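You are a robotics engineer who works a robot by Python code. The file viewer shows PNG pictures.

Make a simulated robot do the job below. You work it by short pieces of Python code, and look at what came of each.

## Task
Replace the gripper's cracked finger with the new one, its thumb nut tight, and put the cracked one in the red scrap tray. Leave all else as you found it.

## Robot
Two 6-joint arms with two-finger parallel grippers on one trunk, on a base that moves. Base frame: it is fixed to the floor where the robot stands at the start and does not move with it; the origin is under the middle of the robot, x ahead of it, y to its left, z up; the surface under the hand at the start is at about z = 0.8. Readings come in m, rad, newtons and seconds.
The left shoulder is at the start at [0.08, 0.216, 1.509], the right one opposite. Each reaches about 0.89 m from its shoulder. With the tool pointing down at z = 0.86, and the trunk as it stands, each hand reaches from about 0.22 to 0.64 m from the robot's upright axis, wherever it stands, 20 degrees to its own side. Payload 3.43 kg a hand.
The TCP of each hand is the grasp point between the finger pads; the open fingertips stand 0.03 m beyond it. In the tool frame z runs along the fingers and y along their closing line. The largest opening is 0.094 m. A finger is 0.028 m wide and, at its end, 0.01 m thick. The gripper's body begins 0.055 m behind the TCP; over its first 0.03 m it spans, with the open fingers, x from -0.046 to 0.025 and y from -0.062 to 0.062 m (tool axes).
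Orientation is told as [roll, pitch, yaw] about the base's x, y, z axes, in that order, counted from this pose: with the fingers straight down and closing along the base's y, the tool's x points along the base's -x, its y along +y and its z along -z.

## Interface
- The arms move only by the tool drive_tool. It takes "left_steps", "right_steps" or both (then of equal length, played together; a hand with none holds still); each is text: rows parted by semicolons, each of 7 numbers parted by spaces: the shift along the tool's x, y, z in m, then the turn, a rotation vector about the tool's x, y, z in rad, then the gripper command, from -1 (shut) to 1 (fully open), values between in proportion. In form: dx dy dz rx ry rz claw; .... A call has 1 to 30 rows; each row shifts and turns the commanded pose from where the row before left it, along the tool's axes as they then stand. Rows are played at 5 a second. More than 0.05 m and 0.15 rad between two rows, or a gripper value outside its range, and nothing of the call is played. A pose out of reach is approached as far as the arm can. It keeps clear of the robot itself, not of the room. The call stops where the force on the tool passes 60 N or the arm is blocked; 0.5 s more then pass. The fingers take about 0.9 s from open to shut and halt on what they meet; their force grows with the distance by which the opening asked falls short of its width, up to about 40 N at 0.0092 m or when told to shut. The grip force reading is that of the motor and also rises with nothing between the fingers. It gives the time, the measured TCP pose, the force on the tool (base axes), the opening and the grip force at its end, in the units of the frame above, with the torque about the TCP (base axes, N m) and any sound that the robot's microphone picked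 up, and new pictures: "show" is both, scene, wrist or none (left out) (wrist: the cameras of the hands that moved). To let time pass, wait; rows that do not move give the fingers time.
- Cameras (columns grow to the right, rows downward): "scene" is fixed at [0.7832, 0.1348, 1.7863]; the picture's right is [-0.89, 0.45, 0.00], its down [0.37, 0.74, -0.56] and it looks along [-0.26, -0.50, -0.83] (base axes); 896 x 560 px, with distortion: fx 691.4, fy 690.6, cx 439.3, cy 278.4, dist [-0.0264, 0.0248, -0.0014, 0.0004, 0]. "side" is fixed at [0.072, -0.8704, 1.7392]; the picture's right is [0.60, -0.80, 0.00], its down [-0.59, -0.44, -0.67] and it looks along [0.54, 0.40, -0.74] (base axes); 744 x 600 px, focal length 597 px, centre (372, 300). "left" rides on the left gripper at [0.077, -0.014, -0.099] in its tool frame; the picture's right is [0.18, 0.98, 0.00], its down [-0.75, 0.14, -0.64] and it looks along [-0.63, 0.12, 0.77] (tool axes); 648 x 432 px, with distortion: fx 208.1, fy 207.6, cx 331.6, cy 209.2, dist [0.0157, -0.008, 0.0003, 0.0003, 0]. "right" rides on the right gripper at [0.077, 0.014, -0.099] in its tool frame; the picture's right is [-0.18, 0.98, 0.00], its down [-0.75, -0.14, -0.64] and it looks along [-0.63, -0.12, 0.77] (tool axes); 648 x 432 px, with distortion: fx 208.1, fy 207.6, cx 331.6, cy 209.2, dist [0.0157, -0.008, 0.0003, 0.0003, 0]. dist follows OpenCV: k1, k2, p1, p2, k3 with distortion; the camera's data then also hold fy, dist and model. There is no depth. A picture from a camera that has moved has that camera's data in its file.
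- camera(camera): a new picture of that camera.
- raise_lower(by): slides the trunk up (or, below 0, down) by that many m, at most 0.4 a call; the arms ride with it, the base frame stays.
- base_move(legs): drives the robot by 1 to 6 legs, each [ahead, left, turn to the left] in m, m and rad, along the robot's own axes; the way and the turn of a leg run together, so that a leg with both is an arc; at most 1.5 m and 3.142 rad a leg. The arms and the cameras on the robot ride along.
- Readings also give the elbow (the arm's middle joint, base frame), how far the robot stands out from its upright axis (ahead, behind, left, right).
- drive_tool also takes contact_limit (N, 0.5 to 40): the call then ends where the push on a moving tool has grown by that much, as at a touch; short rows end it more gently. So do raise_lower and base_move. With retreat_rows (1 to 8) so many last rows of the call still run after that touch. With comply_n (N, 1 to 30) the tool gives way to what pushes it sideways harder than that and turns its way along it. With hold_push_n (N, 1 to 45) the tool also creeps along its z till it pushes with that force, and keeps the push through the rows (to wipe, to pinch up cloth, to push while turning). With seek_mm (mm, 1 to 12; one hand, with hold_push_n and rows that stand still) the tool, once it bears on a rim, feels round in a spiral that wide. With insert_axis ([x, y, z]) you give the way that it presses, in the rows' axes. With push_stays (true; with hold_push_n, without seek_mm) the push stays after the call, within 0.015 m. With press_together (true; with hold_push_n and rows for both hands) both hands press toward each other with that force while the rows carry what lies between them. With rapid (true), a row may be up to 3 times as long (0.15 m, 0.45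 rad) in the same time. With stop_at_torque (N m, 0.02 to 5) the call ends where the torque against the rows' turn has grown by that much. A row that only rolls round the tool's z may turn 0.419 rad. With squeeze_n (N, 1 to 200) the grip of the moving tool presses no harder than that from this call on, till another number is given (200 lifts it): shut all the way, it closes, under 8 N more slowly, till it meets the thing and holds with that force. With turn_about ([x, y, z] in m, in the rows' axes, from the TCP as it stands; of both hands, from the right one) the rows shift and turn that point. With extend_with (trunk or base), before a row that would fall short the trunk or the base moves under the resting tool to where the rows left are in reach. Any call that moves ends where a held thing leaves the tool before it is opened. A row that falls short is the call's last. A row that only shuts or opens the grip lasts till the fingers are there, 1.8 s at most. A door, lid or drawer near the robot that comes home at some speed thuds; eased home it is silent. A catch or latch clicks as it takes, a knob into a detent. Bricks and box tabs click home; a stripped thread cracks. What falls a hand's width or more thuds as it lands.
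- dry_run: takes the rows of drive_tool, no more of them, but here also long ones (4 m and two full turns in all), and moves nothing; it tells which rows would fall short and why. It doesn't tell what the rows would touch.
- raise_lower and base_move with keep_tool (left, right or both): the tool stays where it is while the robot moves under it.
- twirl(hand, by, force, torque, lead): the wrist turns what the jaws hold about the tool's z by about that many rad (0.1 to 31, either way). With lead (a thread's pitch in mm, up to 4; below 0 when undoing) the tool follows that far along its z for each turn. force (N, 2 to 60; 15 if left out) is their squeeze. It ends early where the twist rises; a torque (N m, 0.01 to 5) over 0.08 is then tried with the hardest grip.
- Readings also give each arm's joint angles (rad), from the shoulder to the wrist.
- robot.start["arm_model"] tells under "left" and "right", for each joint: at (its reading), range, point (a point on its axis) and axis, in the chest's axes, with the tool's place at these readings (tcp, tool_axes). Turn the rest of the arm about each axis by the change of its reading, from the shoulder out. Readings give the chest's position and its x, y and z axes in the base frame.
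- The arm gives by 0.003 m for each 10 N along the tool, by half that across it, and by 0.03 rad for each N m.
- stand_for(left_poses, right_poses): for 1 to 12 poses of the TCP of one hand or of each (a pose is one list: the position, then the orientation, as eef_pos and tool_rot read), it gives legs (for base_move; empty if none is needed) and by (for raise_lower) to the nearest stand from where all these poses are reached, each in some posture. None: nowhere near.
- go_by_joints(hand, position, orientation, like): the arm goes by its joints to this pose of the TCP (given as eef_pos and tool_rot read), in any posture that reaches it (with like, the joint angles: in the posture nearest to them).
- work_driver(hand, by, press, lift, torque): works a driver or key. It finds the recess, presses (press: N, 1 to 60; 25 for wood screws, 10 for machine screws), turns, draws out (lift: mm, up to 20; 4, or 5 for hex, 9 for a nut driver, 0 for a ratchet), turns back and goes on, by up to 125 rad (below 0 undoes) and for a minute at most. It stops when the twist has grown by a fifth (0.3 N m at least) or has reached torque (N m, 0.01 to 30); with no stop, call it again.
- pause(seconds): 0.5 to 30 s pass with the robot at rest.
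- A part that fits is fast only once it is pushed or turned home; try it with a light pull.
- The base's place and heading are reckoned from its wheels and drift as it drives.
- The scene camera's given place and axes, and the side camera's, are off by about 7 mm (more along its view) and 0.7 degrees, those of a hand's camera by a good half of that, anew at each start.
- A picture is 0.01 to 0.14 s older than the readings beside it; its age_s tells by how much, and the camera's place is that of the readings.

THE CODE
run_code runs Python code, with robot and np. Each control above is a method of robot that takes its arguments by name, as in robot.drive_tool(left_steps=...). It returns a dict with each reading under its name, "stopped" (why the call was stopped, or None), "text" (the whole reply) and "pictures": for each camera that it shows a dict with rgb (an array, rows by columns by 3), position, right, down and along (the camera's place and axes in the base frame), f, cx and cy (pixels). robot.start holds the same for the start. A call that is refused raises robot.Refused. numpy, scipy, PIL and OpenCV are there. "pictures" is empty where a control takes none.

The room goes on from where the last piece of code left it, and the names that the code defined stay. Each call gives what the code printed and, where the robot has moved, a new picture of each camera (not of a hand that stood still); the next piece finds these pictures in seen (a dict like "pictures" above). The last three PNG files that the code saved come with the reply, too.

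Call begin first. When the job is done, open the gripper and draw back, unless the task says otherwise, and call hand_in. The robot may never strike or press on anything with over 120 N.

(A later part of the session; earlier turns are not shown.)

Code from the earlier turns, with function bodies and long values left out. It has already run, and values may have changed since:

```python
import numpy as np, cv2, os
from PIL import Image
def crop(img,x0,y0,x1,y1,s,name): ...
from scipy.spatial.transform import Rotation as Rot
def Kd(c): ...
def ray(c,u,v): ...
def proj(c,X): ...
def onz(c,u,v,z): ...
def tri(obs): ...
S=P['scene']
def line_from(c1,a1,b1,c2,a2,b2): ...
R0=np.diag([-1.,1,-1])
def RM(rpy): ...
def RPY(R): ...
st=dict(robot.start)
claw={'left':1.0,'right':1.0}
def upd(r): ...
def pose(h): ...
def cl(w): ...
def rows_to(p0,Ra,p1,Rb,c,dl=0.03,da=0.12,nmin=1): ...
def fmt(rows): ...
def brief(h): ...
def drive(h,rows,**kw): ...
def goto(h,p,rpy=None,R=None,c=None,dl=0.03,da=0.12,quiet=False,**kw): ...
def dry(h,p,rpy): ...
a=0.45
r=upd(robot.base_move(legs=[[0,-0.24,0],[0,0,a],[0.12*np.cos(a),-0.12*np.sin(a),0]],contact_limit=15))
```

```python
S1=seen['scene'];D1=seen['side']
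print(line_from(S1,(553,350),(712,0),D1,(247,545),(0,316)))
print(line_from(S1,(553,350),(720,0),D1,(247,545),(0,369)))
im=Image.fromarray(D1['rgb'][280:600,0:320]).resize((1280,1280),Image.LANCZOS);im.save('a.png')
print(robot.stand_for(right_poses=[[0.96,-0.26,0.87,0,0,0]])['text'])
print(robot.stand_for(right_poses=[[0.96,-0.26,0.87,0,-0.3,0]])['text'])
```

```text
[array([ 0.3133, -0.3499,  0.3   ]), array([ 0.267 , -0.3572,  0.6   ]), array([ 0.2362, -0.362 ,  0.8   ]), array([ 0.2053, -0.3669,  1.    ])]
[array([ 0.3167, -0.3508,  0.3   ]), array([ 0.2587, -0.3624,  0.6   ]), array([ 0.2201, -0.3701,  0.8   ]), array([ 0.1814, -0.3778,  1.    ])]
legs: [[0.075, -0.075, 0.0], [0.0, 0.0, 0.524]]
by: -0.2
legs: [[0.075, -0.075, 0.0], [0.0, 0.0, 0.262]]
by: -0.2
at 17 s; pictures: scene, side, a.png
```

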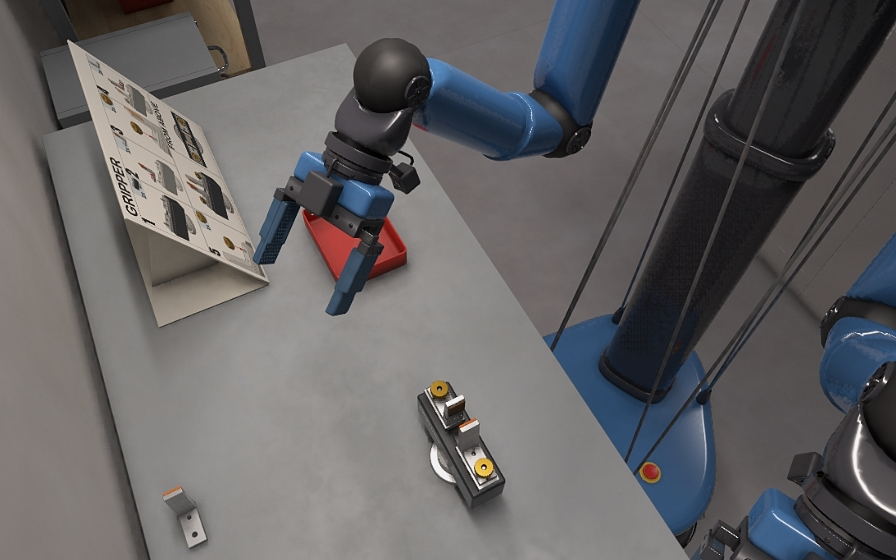

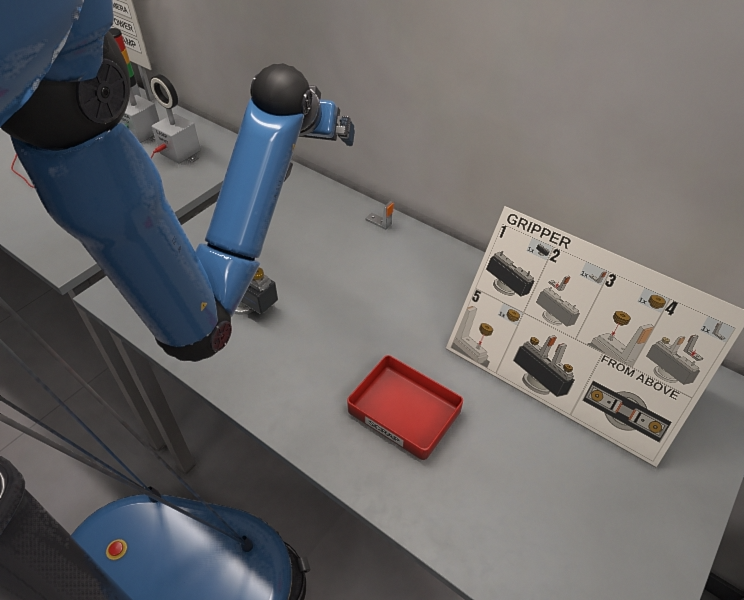

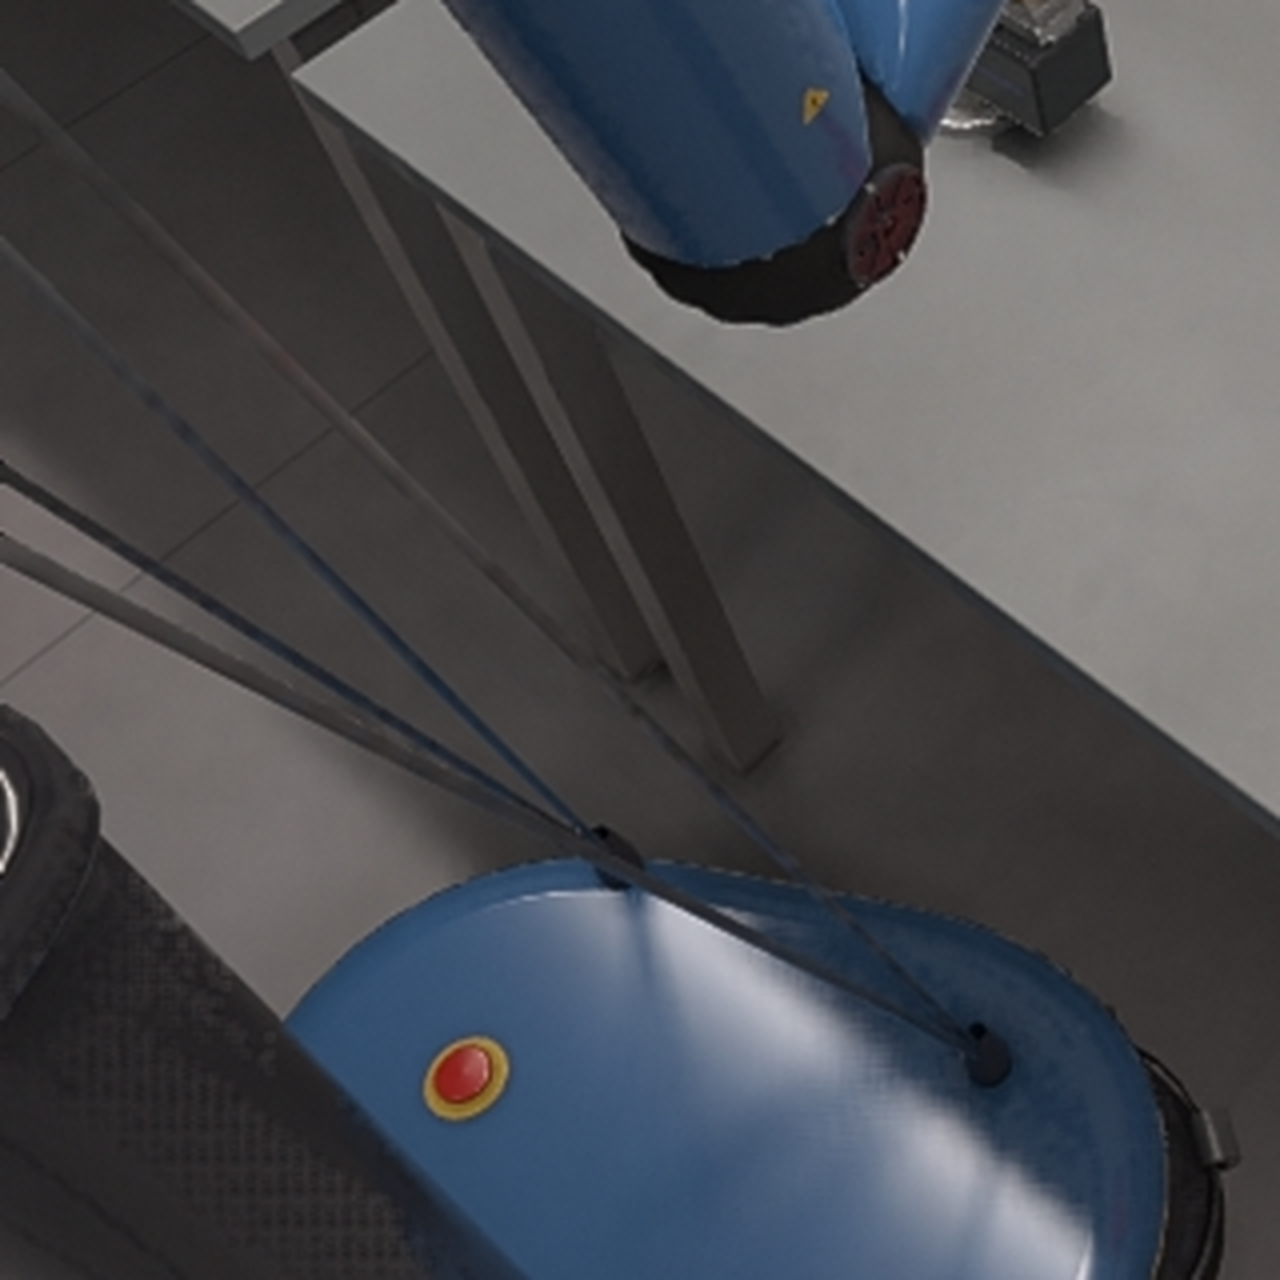

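```python
a=0.458
r=upd(robot.base_move(legs=[[0.08*np.cos(a),-0.08*np.sin(a),0]],contact_limit=15))
print(r['text'])
for p in ([0.96,-0.26,0.87,0,0,0],[0.96,-0.26,0.87,0,0,-1.57],[0.595,-0.21,0.95,0,0,1.57],[0.575,-0.58,0.9,0,0,1.57]):
    print(p,robot.stand_for(right_poses=[p])['text'].replace('\n',' '))
print(robot.stand_for(left_poses=[[0.595,-0.21,0.95,0,0,1.57]])['text'])
dry('right',[0.60,-0.26,1.04],[0,0,1.57])
```

```text
time: 19.1
left_eef_pos: [0.6502, 0.2048, 1.2515]
left_tool_rot: [0.002, -0.796, 0.456]
left_contact_force: [1.1, 0.1, -0.1]
left_ft_torque: [0.01, 0.03, 0.01]
left_width: 0.0938
left_grasp_force: 0.1
left_joint angles: [-0.038, 0.304, 0.0, 2.15, -0.024, -1.656, 0.023]
left_elbow: [0.3068, 0.0477, 1.1756]
right_eef_pos: [0.8003, -0.2785, 1.2014]
right_tool_rot: [0.004, -0.799, 0.454]
right_contact_force: [0.8, 0.8, -0.2]
right_ft_torque: [-0.01, -0.01, 0.03]
right_width: 0.0937
right_grasp_force: 0.1
right_joint angles: [0.279, 0.042, 0.0, 2.309, 0.199, -1.569, -0.194]
right_elbow: [0.4193, -0.3866, 1.1471]
trunk travel left (down, up): [-0.84, 0.0]
robot x, y, heading: [0.2052, -0.2405, 0.46]
stands out: [0.633, 0.397, 0.365, 0.362]
chest position: [0.2031, -0.2409, 1.5085]
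chest axes: [[0.8962, 0.4437, -0.0011], [-0.4437, 0.8962, 0.0007], [0.0013, -0.0002, 1.0]]
[0.96, -0.26, 0.87, 0, 0, 0] legs: [[0.0, 0.0, 0.524]] by: -0.2
[0.96, -0.26, 0.87, 0, 0, -1.57] legs: [[0.0, 0.0, 0.524]] by: -0.2
[0.595, -0.21, 0.95, 0, 0, 1.57] legs: [] by: 0.0
[0.575, -0.58, 0.9, 0, 0, 1.57] legs: [] by: 0.0
legs: []
by: -0.1
every row is in reach
at 19 s; pictures: scene, right, left, side
```

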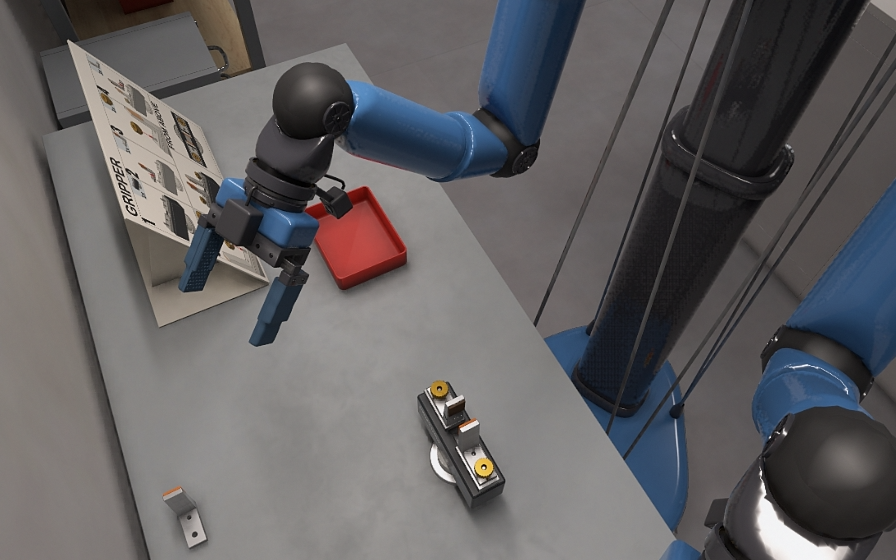

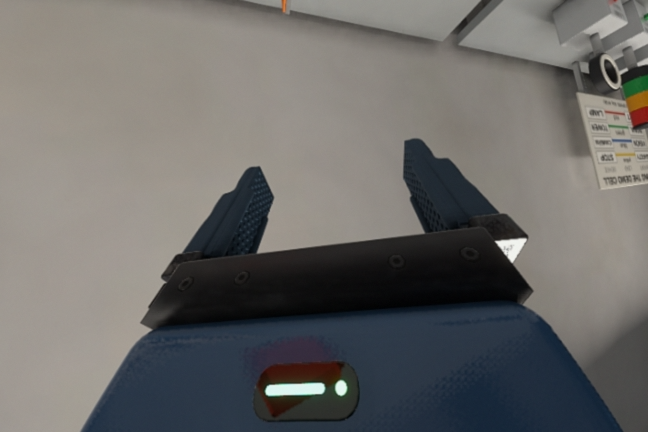

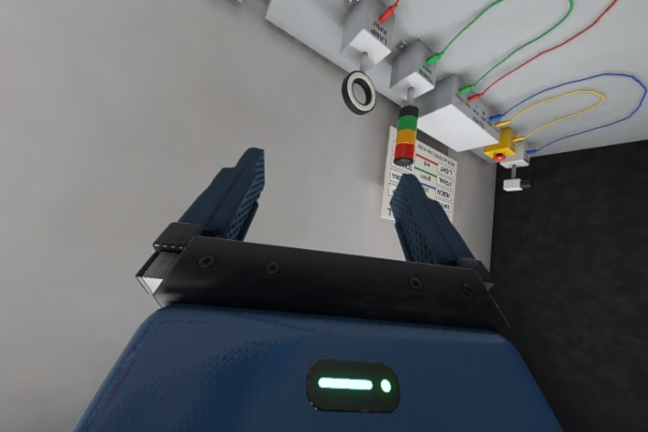

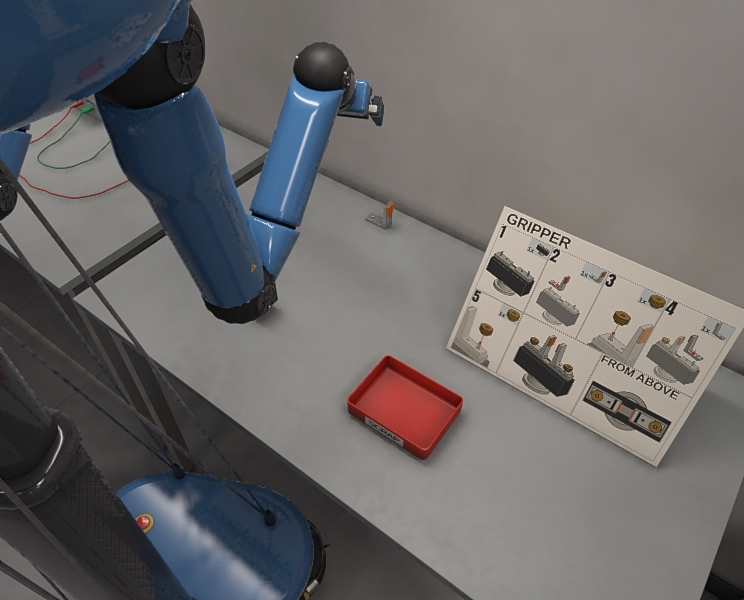

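```python
views={}
def snap(name,h='right'):
    r=robot.camera(camera=h); upd(r) if h+'_eef_pos' in r else None
    c=dict(r['pictures'][h]); c['pose']=pose(h); c['hand']=h
    views[name]=c; Image.fromarray(c['rgb']).save('/tmp/v_%s.png'%name); return c
goto('right',[0.70,-0.27,1.10],[0,-0.1,0.8])
goto('right',[0.60,-0.23,1.04],[0,0,np.pi/2])
c=snap('u1')
print(st['text'])
Image.fromarray(c['rgb']).resize((1296,864),Image.LANCZOS).save('a.png')
```

```text
right pos [ 0.7195 -0.2715  1.1215] rot [-0.027 -0.254  0.734] F [-0.9, -0.2, -0.1] T [0.0, -0.01, -0.01] w 0.0937 g 0.1 stop None
right pos [ 0.6019 -0.2305  1.0387] rot [-0.002 -0.003  1.575] F [-0.5, -0.4, 0.5] T [0.01, 0.04, 0.02] w 0.0937 g 0.0 stop None
time: 22.7
left_eef_pos: [0.6491, 0.2053, 1.2523]
left_tool_rot: [0.0, -0.796, 0.457]
left_contact_force: [0.7, 0.6, 0.6]
left_ft_torque: [0.03, -0.02, -0.01]
left_width: 0.0938
left_grasp_force: 0.0
left_joint angles: [-0.038, 0.304, 0.0, 2.15, -0.024, -1.656, 0.021]
left_elbow: [0.3068, 0.0477, 1.1756]
right_eef_pos: [0.6019, -0.2305, 1.0387]
right_tool_rot: [-0.002, -0.003, 1.575]
right_contact_force: [-0.5, -0.4, 0.5]
right_ft_torque: [0.01, 0.04, 0.02]
right_width: 0.0937
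right_grasp_force: 0.0
right_joint angles: [-0.164, -0.15, 0.0, 2.154, 0.002, -2.0, -0.951]
right_elbow: [0.3531, -0.4081, 1.1447]
right joints allow a turn about the tool's z of: [3.84, -1.92]
trunk travel left (down, up): [-0.84, 0.0]
robot x, y, heading: [0.2051, -0.2405, 0.46]
stands out: [0.632, 0.397, 0.365, 0.346]
chest position: [0.1996, -0.24, 1.5082]
chest axes: [[0.8962, 0.4437, 0.0], [-0.4437, 0.8962, -0.0001], [0.0, 0.0001, 1.0]]
at 23 s; pictures: scene, right, side, v_u1.png, a.png
```

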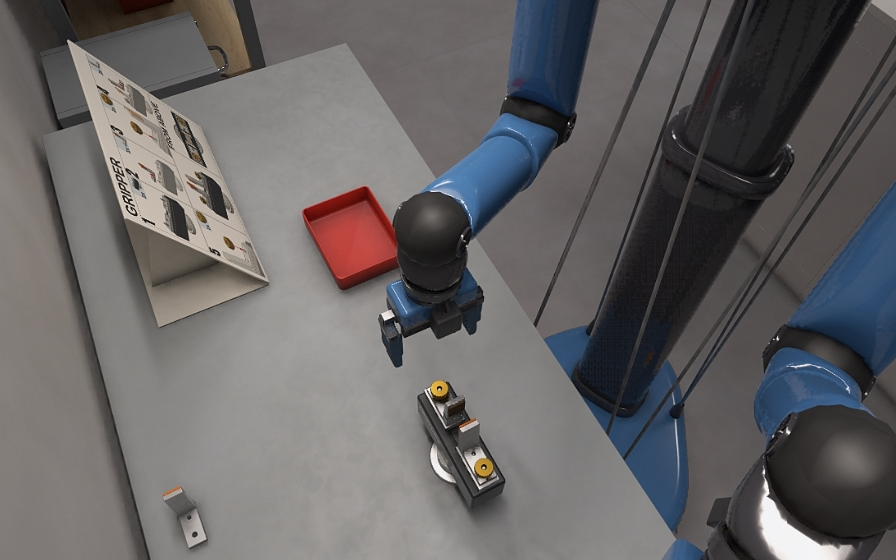

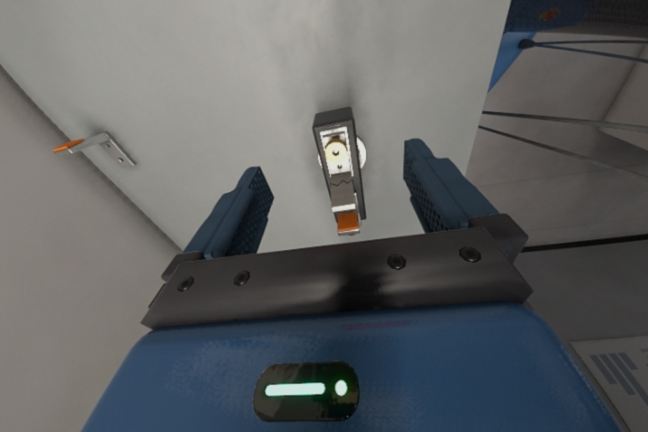

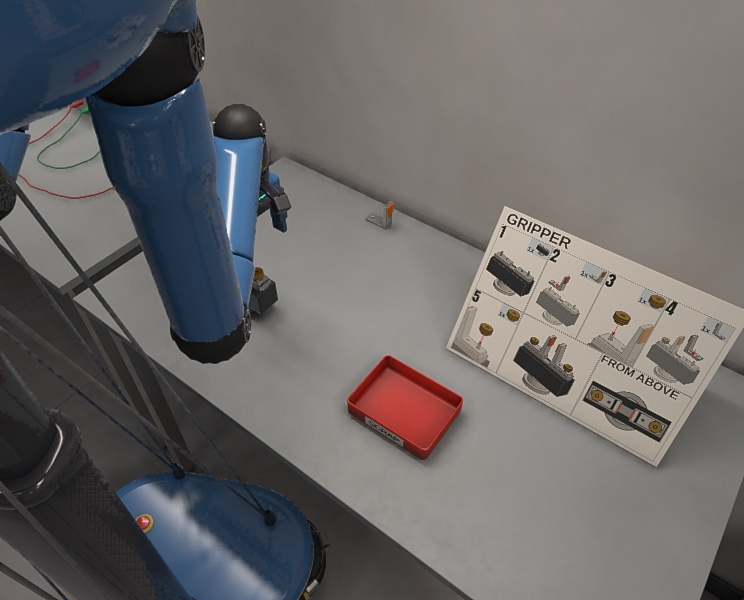

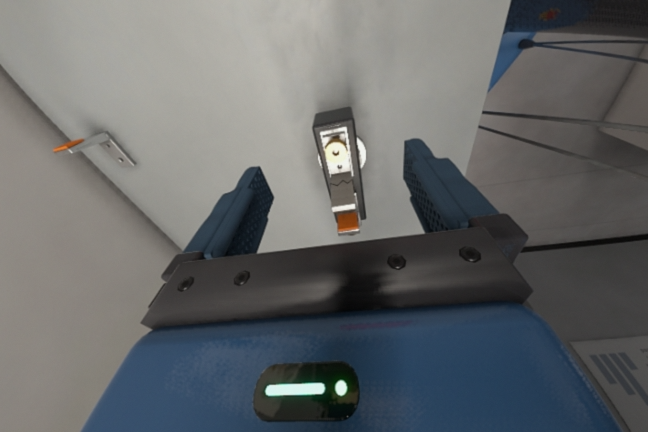

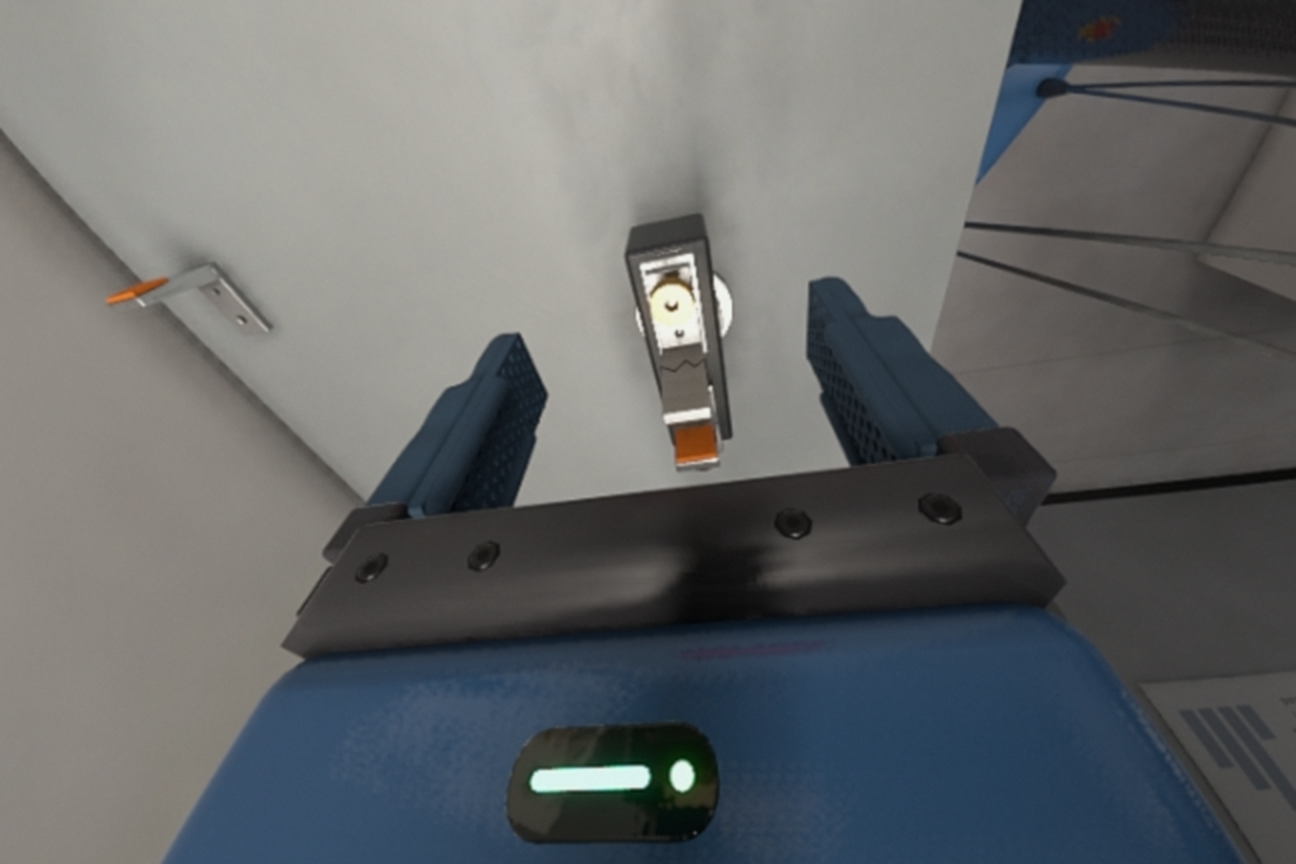

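```python
def snap(name,h='right'):
    r=robot.camera(camera=h); upd(r) if h+'_eef_pos' in r else None
    c=dict(r['pictures'][h]); c['pose']=pose(h); c['hand']=h
    views[name]=c; return c
def tile(items,name,s=6,w=80,hh=80,cols=3,grid=True):
    # items: (cam, centre uv)
    ims=[];orgs=[]
    for c,(u,v) in items:
        x0=int(round(u-w/2));y0=int(round(v-hh/2))
        im=Image.fromarray(c['rgb']).crop((x0,y0,x0+w,y0+hh)).resize((w*s,hh*s),Image.BICUBIC)
        a=np.array(im)
        if grid:
            for x in range((x0//10+1)*10,x0+w,10):
                X=int((x-x0+0.5)*s);cv2.line(a,(X,0),(X,8),(255,0,0),1);cv2.putText(a,str(x),(X-14,20),0,0.4,(255,0,0),1)
            for y in range((y0//10+1)*10,y0+hh,10):
                Y=int((y-y0+0.5)*s);cv2.line(a,(0,Y),(8,Y),(255,0,0),1);cv2.putText(a,str(y),(10,Y+4),0,0.4,(255,0,0),1)
        ims.append(a);orgs.append((x0,y0))
    while len(ims)%cols: ims.append(np.zeros_like(ims[0]))
    Image.fromarray(np.vstack([np.hstack(ims[i:i+cols]) for i in range(0,len(ims),cols)])).save(name)
    return orgs
for n,p,y in [('u2',[0.60,-0.17,1.025],np.pi/2),('u3',[0.60,-0.19,1.025],2.4),('u4',[0.61,-0.20,1.025],np.pi),('u5',[0.59,-0.19,1.025],0.75),('u6',[0.58,-0.20,1.025],0.0),('u7',[0.59,-0.21,1.025],-0.8)]:
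    if n=='u5': goto('right',[0.60,-0.19,1.025],[0,0,1.9],quiet=True)
    goto('right',p,[0,0,y]); snap(n)
names=['u2','u3','u4','u5','u6','u7']
orgs=tile([(views[n],proj(views[n],[0.595,-0.19,0.935])[0]) for n in names],'a.png',s=5,w=100,hh=100);print(orgs)
```

```text
right pos [ 0.597  -0.1711  1.0254] rot [0.006 0.    1.565] F [1.0, 0.8, -1.0] T [0.03, -0.03, 0.01] w 0.0937 g 0.0 stop None
right pos [ 0.6021 -0.1885  1.0238] rot [0.002 0.002 2.405] F [0.6, -0.3, -0.4] T [0.0, 0.0, -0.02] w 0.0937 g 0.0 stop None
right pos [ 0.6099 -0.201   1.0271] rot [-0.003 -0.001  3.138] F [-0.9, 0.3, 1.1] T [-0.02, 0.01, 0.02] w 0.0937 g 0.0 stop None
right pos [ 0.5907 -0.189   1.0243] rot [0.002 0.004 0.757] F [0.0, 0.0, -0.7] T [0.01, 0.01, -0.01] w 0.0937 g 0.1 stop None
right pos [ 0.58   -0.2007  1.025 ] rot [ 0.001 -0.002  0.001] F [-0.2, 0.1, -0.1] T [-0.02, 0.0, 0.02] w 0.0937 g 0.1 stop None
right pos [ 0.5913 -0.2108  1.0249] rot [-0.002  0.    -0.805] F [-0.6, 0.2, 0.4] T [-0.03, -0.01, -0.04] w 0.0937 g 0.1 stop None
[(279, 74), (288, 98), (275, 108), (277, 98), (295, 106), (299, 79)]
at 36 s; pictures: scene, right, side, a.png
```

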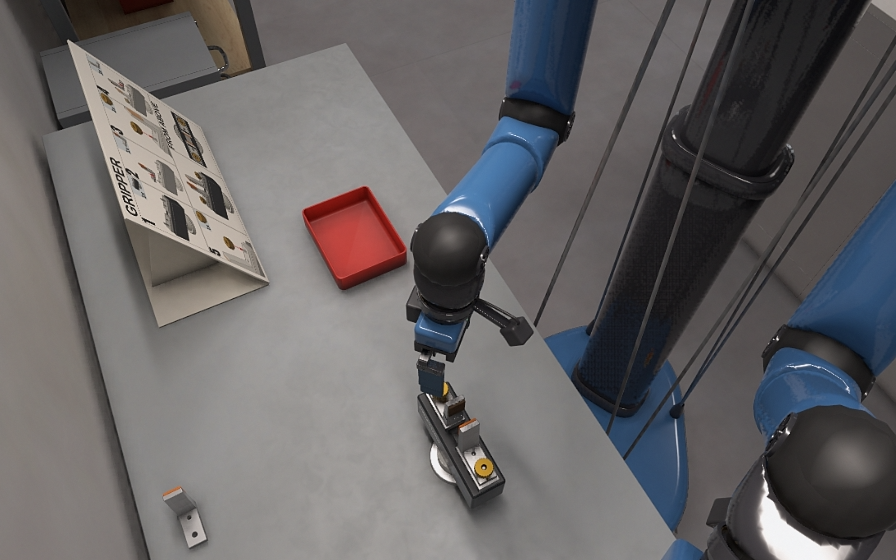

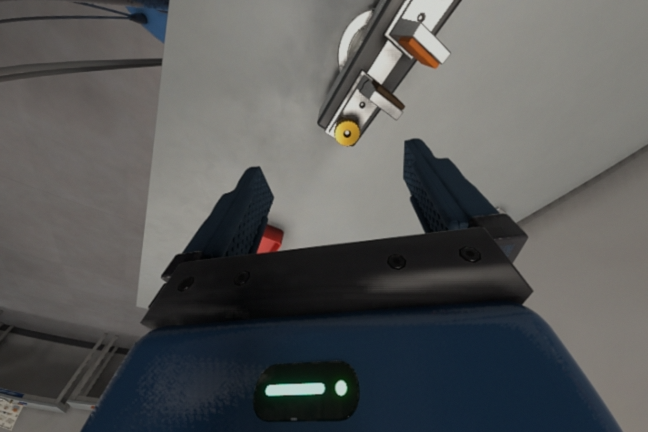

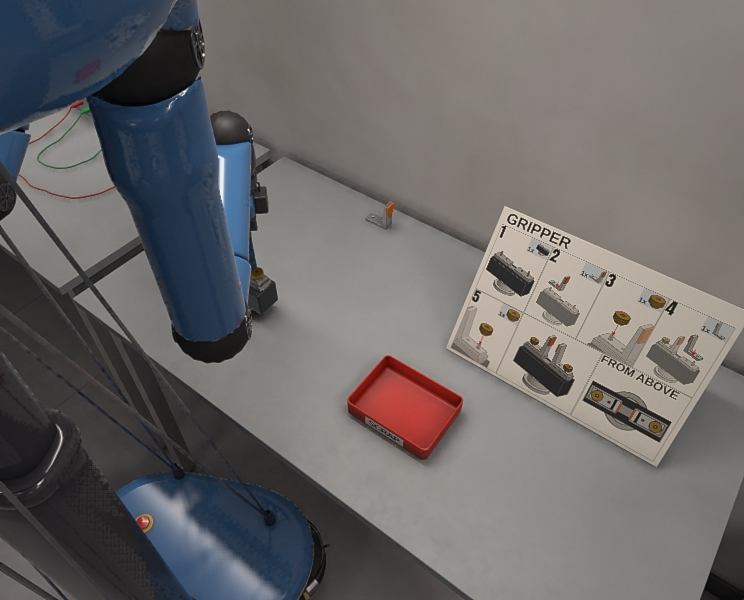

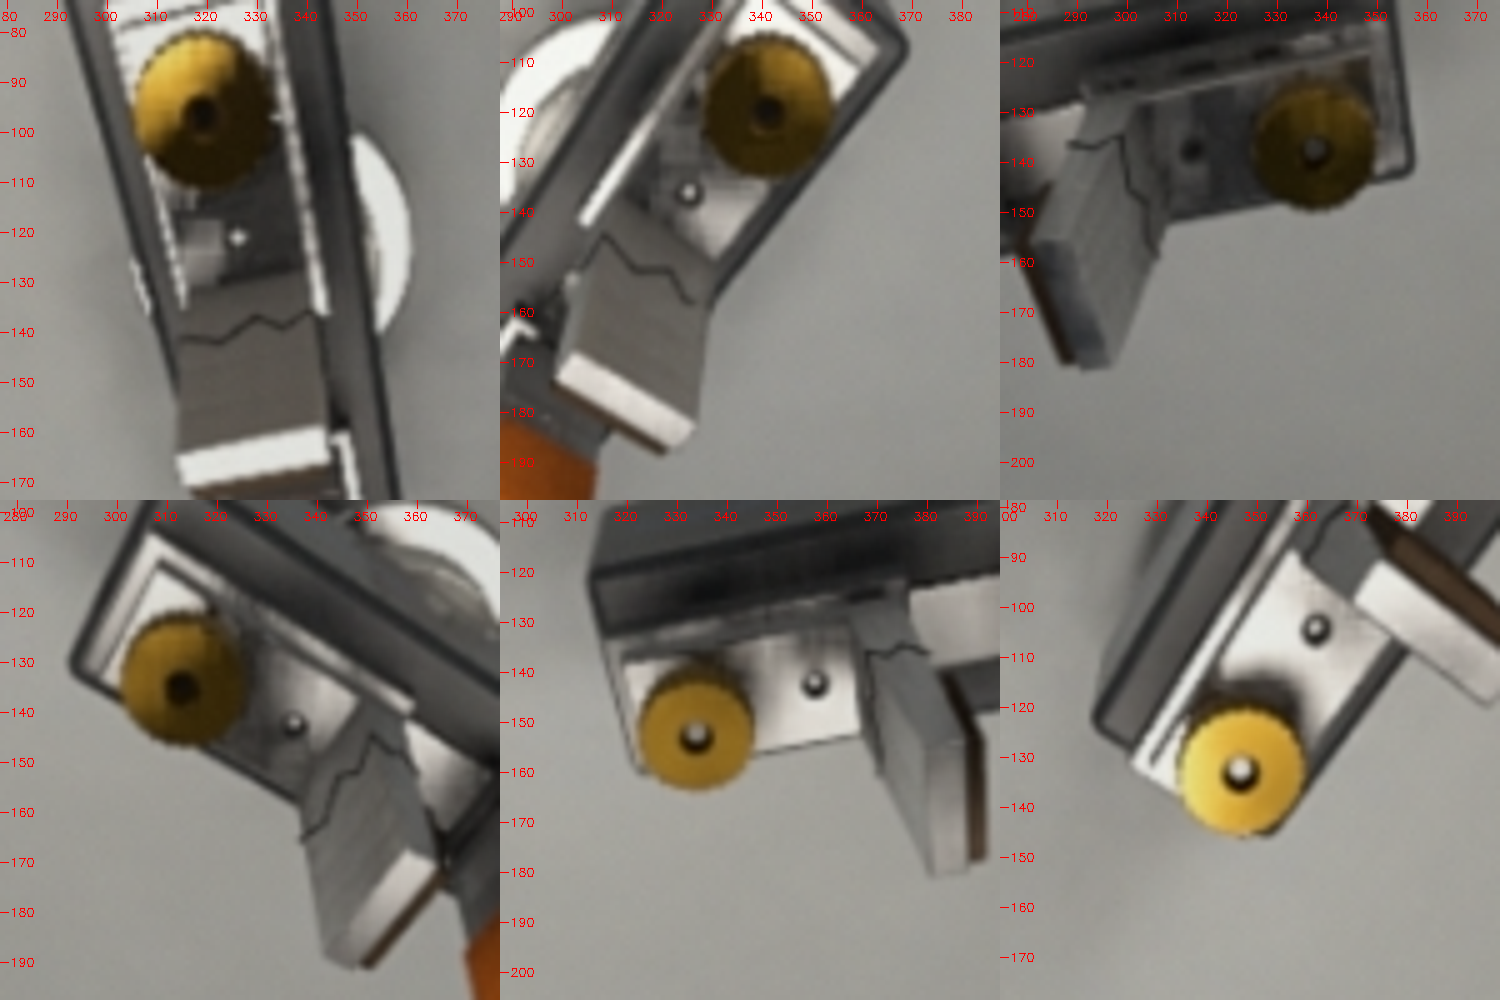

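```python
from scipy.optimize import least_squares
def T2I(org,off,X,Y,s=5): return (org[0]+(X-off[0])/s-0.5, org[1]+(Y-off[1])/s-0.5)
raw={'u2':dict(nut=(202,115),sm=(238,237),A=(177,457),B=(325,427),C=(183,486),D=(329,461)),
'u3':dict(nut=(768,113),sm=(690,195),A=(575,352),B=(695,427),C=(556,378),D=(677,449)),
'u4':dict(nut=(1316,153),sm=(1192,150),A=(1060,244),B=(1112,367),C=(1032,247),D=(1083,370)),
'u5':dict(nut=(182,689),sm=(294,726),B=(408,850),D=(437,868),A=(330,958),C=(358,970)),
'u6':dict(nut=(696,737),sm=(815,685),B=(922,745),D=(960,740),A=(932,878),C=(968,873)),
'u7':dict(nut=(1241,773),sm=(1316,630),B=(1356,596),D=(1380,561),A=(1489,707))}
OBS={}
for i,n in enumerate(names):
    for k,(X,Y) in raw[n].items(): OBS[(n,k)]=T2I(orgs[i],((i%3)*500,(i//3)*500),X,Y)
# nominal mount
def mount(c):
    p,R=c['pose']; Rc=np.array([c['right'],c['down'],c['along']]).T
    return R.T@(np.array(c['position'])-p), R.T@Rc
for n in ['u1']+names: 
    t,Rm=mount(views[n]); print(n,t,Rot.from_matrix(Rm).as_rotvec())
```

```text
u1 [ 0.0779  0.017  -0.1003] [-0.5053 -0.6084  1.6759]
u2 [ 0.0778  0.0142 -0.0984] [-0.5064 -0.6098  1.6757]
u3 [ 0.0774  0.015  -0.0996] [-0.5056 -0.6095  1.6782]
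u4 [ 0.0763  0.0127 -0.0986] [-0.5061 -0.611   1.6746]
u5 [ 0.0778  0.0151 -0.0999] [-0.5071 -0.6095  1.6778]
u6 [ 0.0777  0.0148 -0.0997] [-0.5075 -0.6119  1.6751]
u7 [ 0.0787  0.014  -0.0984] [-0.5057 -0.6093  1.6753]
at 36 s; pictures: none, as the robot has not moved
```

```python
tn=np.array([0.077,0.014,-0.099])
Rn=Rot.from_matrix(np.array([mount(views[n])[1] for n in views])).mean().as_matrix()
def tool_from_cam(c):
    Rc=Rot.from_matrix(np.array([c['right'],c['down'],c['along']]).T).as_matrix()
    R=Rc@Rn.T; return np.array(c['position'])-R@tn,R
for n in ['u1']+names:
    p,R=tool_from_cam(views[n]); print(n,p,RPY(R),'|',views[n]['pose'][0],RPY(views[n]['pose'][1]))
def camfrom(c,pR,x):
    p,R=pR; Rc=R@Rn@Rot.from_rotvec(x[3:6]).as_matrix()
    d=dict(c); d['position']=p+R@(tn+x[:3]); d['right'],d['down'],d['along']=Rc.T; return d
def avgpose(c):
    p1,R1=c['pose'];p2,R2=tool_from_cam(c)
    return (p1+p2)/2,Rot.from_matrix([R1,R2]).mean().as_matrix()
def BA(OBS,src,verbose=True):
    keys=sorted({k for n,k in OBS}); vs=sorted({n for n,k in OBS})
    ps={n:src(views[n]) for n in vs}
    X0=np.array([tri([(views[n],*uv) for (n,kk),uv in OBS.items() if kk==k])[0] for k in keys])
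    def f(x):
        cs={n:camfrom(views[n],ps[n],x) for n in vs}; X=x[6:].reshape(-1,3)
        r=[(proj(cs[n],X[keys.index(k)])[0]-uv)/0.5 for (n,k),uv in OBS.items()]
        return np.concatenate(r+[x[:3]/0.003,x[3:6]/0.005])
    s=least_squares(f,np.r_[np.zeros(6),X0.ravel()],x_scale=1e-3)
    pts=dict(zip(keys,s.x[6:].reshape(-1,3)))
    if verbose: print('rms px',0.5*np.sqrt(np.mean(s.fun[:-6]**2)),'mount',s.x[:6]); [print('  ',k,v) for k,v in pts.items()]
    return s.x[:6],pts
for src in (lambda c:c['pose'],tool_from_cam,avgpose): BA(OBS,src)
```

```text
u1 [ 0.5988 -0.2316  1.0398] [-0.0017 -0.0015  1.5756] | [ 0.6019 -0.2305  1.0387] [-0.002 -0.003  1.575]
u2 [ 0.5967 -0.1719  1.0248] [ 0.006  -0.      1.5654] | [ 0.597  -0.1711  1.0254] [0.006 0.    1.565]
u3 [ 0.6018 -0.1895  1.0243] [0.0026 0.0028 2.4032] | [ 0.6021 -0.1885  1.0238] [0.002 0.002 2.405]
u4 [ 0.6092 -0.1997  1.0268] [-0.0042 -0.0016  3.1389] | [ 0.6099 -0.201   1.0271] [-0.003 -0.001  3.138]
u5 [ 0.5893 -0.1887  1.0252] [0.0033 0.0037 0.7556] | [ 0.5907 -0.189   1.0243] [0.002 0.004 0.757]
u6 [ 0.5795 -0.2     1.0259] [ 0.0002 -0.004   0.0014] | [ 0.58   -0.2007  1.025 ] [ 0.001 -0.002  0.001]
u7 [ 0.5901 -0.2095  1.0243] [-0.0022  0.0007 -0.8041] | [ 0.5913 -0.2108  1.0249] [-0.002 -0.    -0.805]
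rms px 0.5334502883851175 mount [-0.0035 -0.0015  0.0007 -0.006   0.0013  0.0001]
   A [ 0.6144 -0.1635  0.9663]
   B [ 0.5893 -0.1637  0.9649]
   C [ 0.6143 -0.1573  0.9654]
   D [ 0.5893 -0.1581  0.9655]
   nut [ 0.6026 -0.2038  0.9188]
   sm [ 0.6022 -0.1775  0.9038]
rms px 0.5083154916833259 mount [-0.0076 -0.0013 -0.0009 -0.0048 -0.0035  0.002 ]
   A [ 0.613  -0.1644  0.9747]
   B [ 0.589  -0.1645  0.9734]
   C [ 0.6131 -0.1584  0.9739]
   D [ 0.589  -0.1592  0.974 ]
   nut [ 0.6017 -0.2029  0.9291]
   sm [ 0.6013 -0.1777  0.9147]
rms px 0.4637161585679892 mount [-0.0055 -0.0014  0.0002 -0.0054 -0.0009  0.001 ]
   A [ 0.6137 -0.164   0.9703]
   B [ 0.5891 -0.1641  0.9689]
   C [ 0.6137 -0.1579  0.9695]
   D [ 0.5892 -0.1587  0.9695]
   nut [ 0.6021 -0.2034  0.9237]
   sm [ 0.6017 -0.1776  0.9091]
at 36 s; pictures: none, as the robot has not moved
```

```python
goto('right',[0.60,-0.20,1.025],[0,0,np.pi/2],quiet=True)
names2=['u8','u9','u10','u11','u12','u13']
for n,p,y in [('u8',[0.70,-0.15,1.025],np.pi/2),('u9',[0.72,-0.20,1.025],np.pi),('u10',[0.60,-0.27,1.0],np.pi/2),('u11',[0.51,-0.17,1.025],np.pi/2),('u12',[0.52,-0.19,0.99],0.0),('u13',[0.64,-0.19,1.025],0.0)]:
    if n=='u10': goto('right',[0.66,-0.27,1.025],[0,0,2.0],quiet=True)
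    if n=='u11': goto('right',[0.58,-0.25,1.025],[0,0,np.pi/2],quiet=True)
    if n=='u12': goto('right',[0.52,-0.19,1.025],[0,0,0],quiet=True)
    if n=='u13': goto('right',[0.53,-0.19,1.03],[0,0,0],quiet=True)
    goto('right',p,[0,0,y]); snap(n)
orgs2=tile([(views[n],proj(views[n],[0.602,-0.183,0.935])[0]) for n in names2],'a.png',s=5,w=100,hh=100);print(orgs2)
cT=dict(views['u1']);cT['position']=tn+np.array([-0.004,-0.0014,0]);cT['right'],cT['down'],cT['along']=(Rn@Rot.from_rotvec([-0.005,0,0]).as_matrix()).T
for X,Y in [(810,283),(835,278),(868,314),(895,316),(930,355),(1000,428),(520,334),(497,337),(468,380),(445,388),(370,500)]:
    o,r=ray(cT,X/2-0.25,Y/2-0.25);print((X,Y),o+r*(0.014-o[0])/r[0])
tile([(views['u1'],(235,215)),(views['u1'],(455,190))],'b.png',s=5,w=130,hh=130,cols=2)
```

```text
right pos [ 0.7001 -0.1501  1.0243] rot [-0.001 -0.005  1.561] F [1.0, -0.7, 0.0] T [-0.01, 0.0, -0.01] w 0.0937 g 0.1 stop None
right pos [ 0.7209 -0.2017  1.0251] rot [-0.001 -0.005 -3.137] F [-1.3, -0.1, 0.2] T [-0.01, -0.01, -0.01] w 0.0937 g 0.1 stop None
right pos [ 0.5988 -0.2704  0.9984] rot [0.002 0.003 1.575] F [0.0, 0.1, -0.2] T [0.01, 0.01, -0.02] w 0.0937 g 0.2 stop None
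right pos [ 0.5083 -0.1703  1.0256] rot [ 0.004 -0.003  1.568] F [-0.4, -0.9, 0.5] T [-0.02, -0.02, 0.0] w 0.0937 g 0.2 stop None
right pos [ 0.5172 -0.1903  0.9897] rot [-0.003  0.003  0.   ] F [0.9, -0.2, -0.7] T [-0.03, -0.02, 0.01] w 0.0937 g 0.1 stop None
right pos [ 0.6407 -0.1912  1.0253] rot [ 0.    -0.002 -0.004] F [-0.5, -0.8, -0.9] T [0.02, -0.01, -0.01] w 0.0937 g 0.0 stop None
[(397, 32), (284, 182), (293, 179), (184, 99), (303, 182), (282, 48)]
(810, 283) [0.014  0.0477 0.0272]
(835, 278) [0.014  0.0554 0.0276]
(868, 314) [0.014  0.0562 0.0028]
(895, 316) [ 0.014   0.0617 -0.0004]
(930, 355) [ 0.014   0.0614 -0.0192]
(1000, 428) [ 0.014   0.0618 -0.0437]
(520, 334) [ 0.014  -0.0478  0.027 ]
(497, 337) [ 0.014  -0.0564  0.0278]
(468, 380) [ 0.014  -0.0572  0.0024]
(445, 388) [ 0.014  -0.0635 -0.    ]
(370, 500) [ 0.014  -0.0631 -0.0413]
at 57 s; pictures: scene, right, side, a.png, b.png
```

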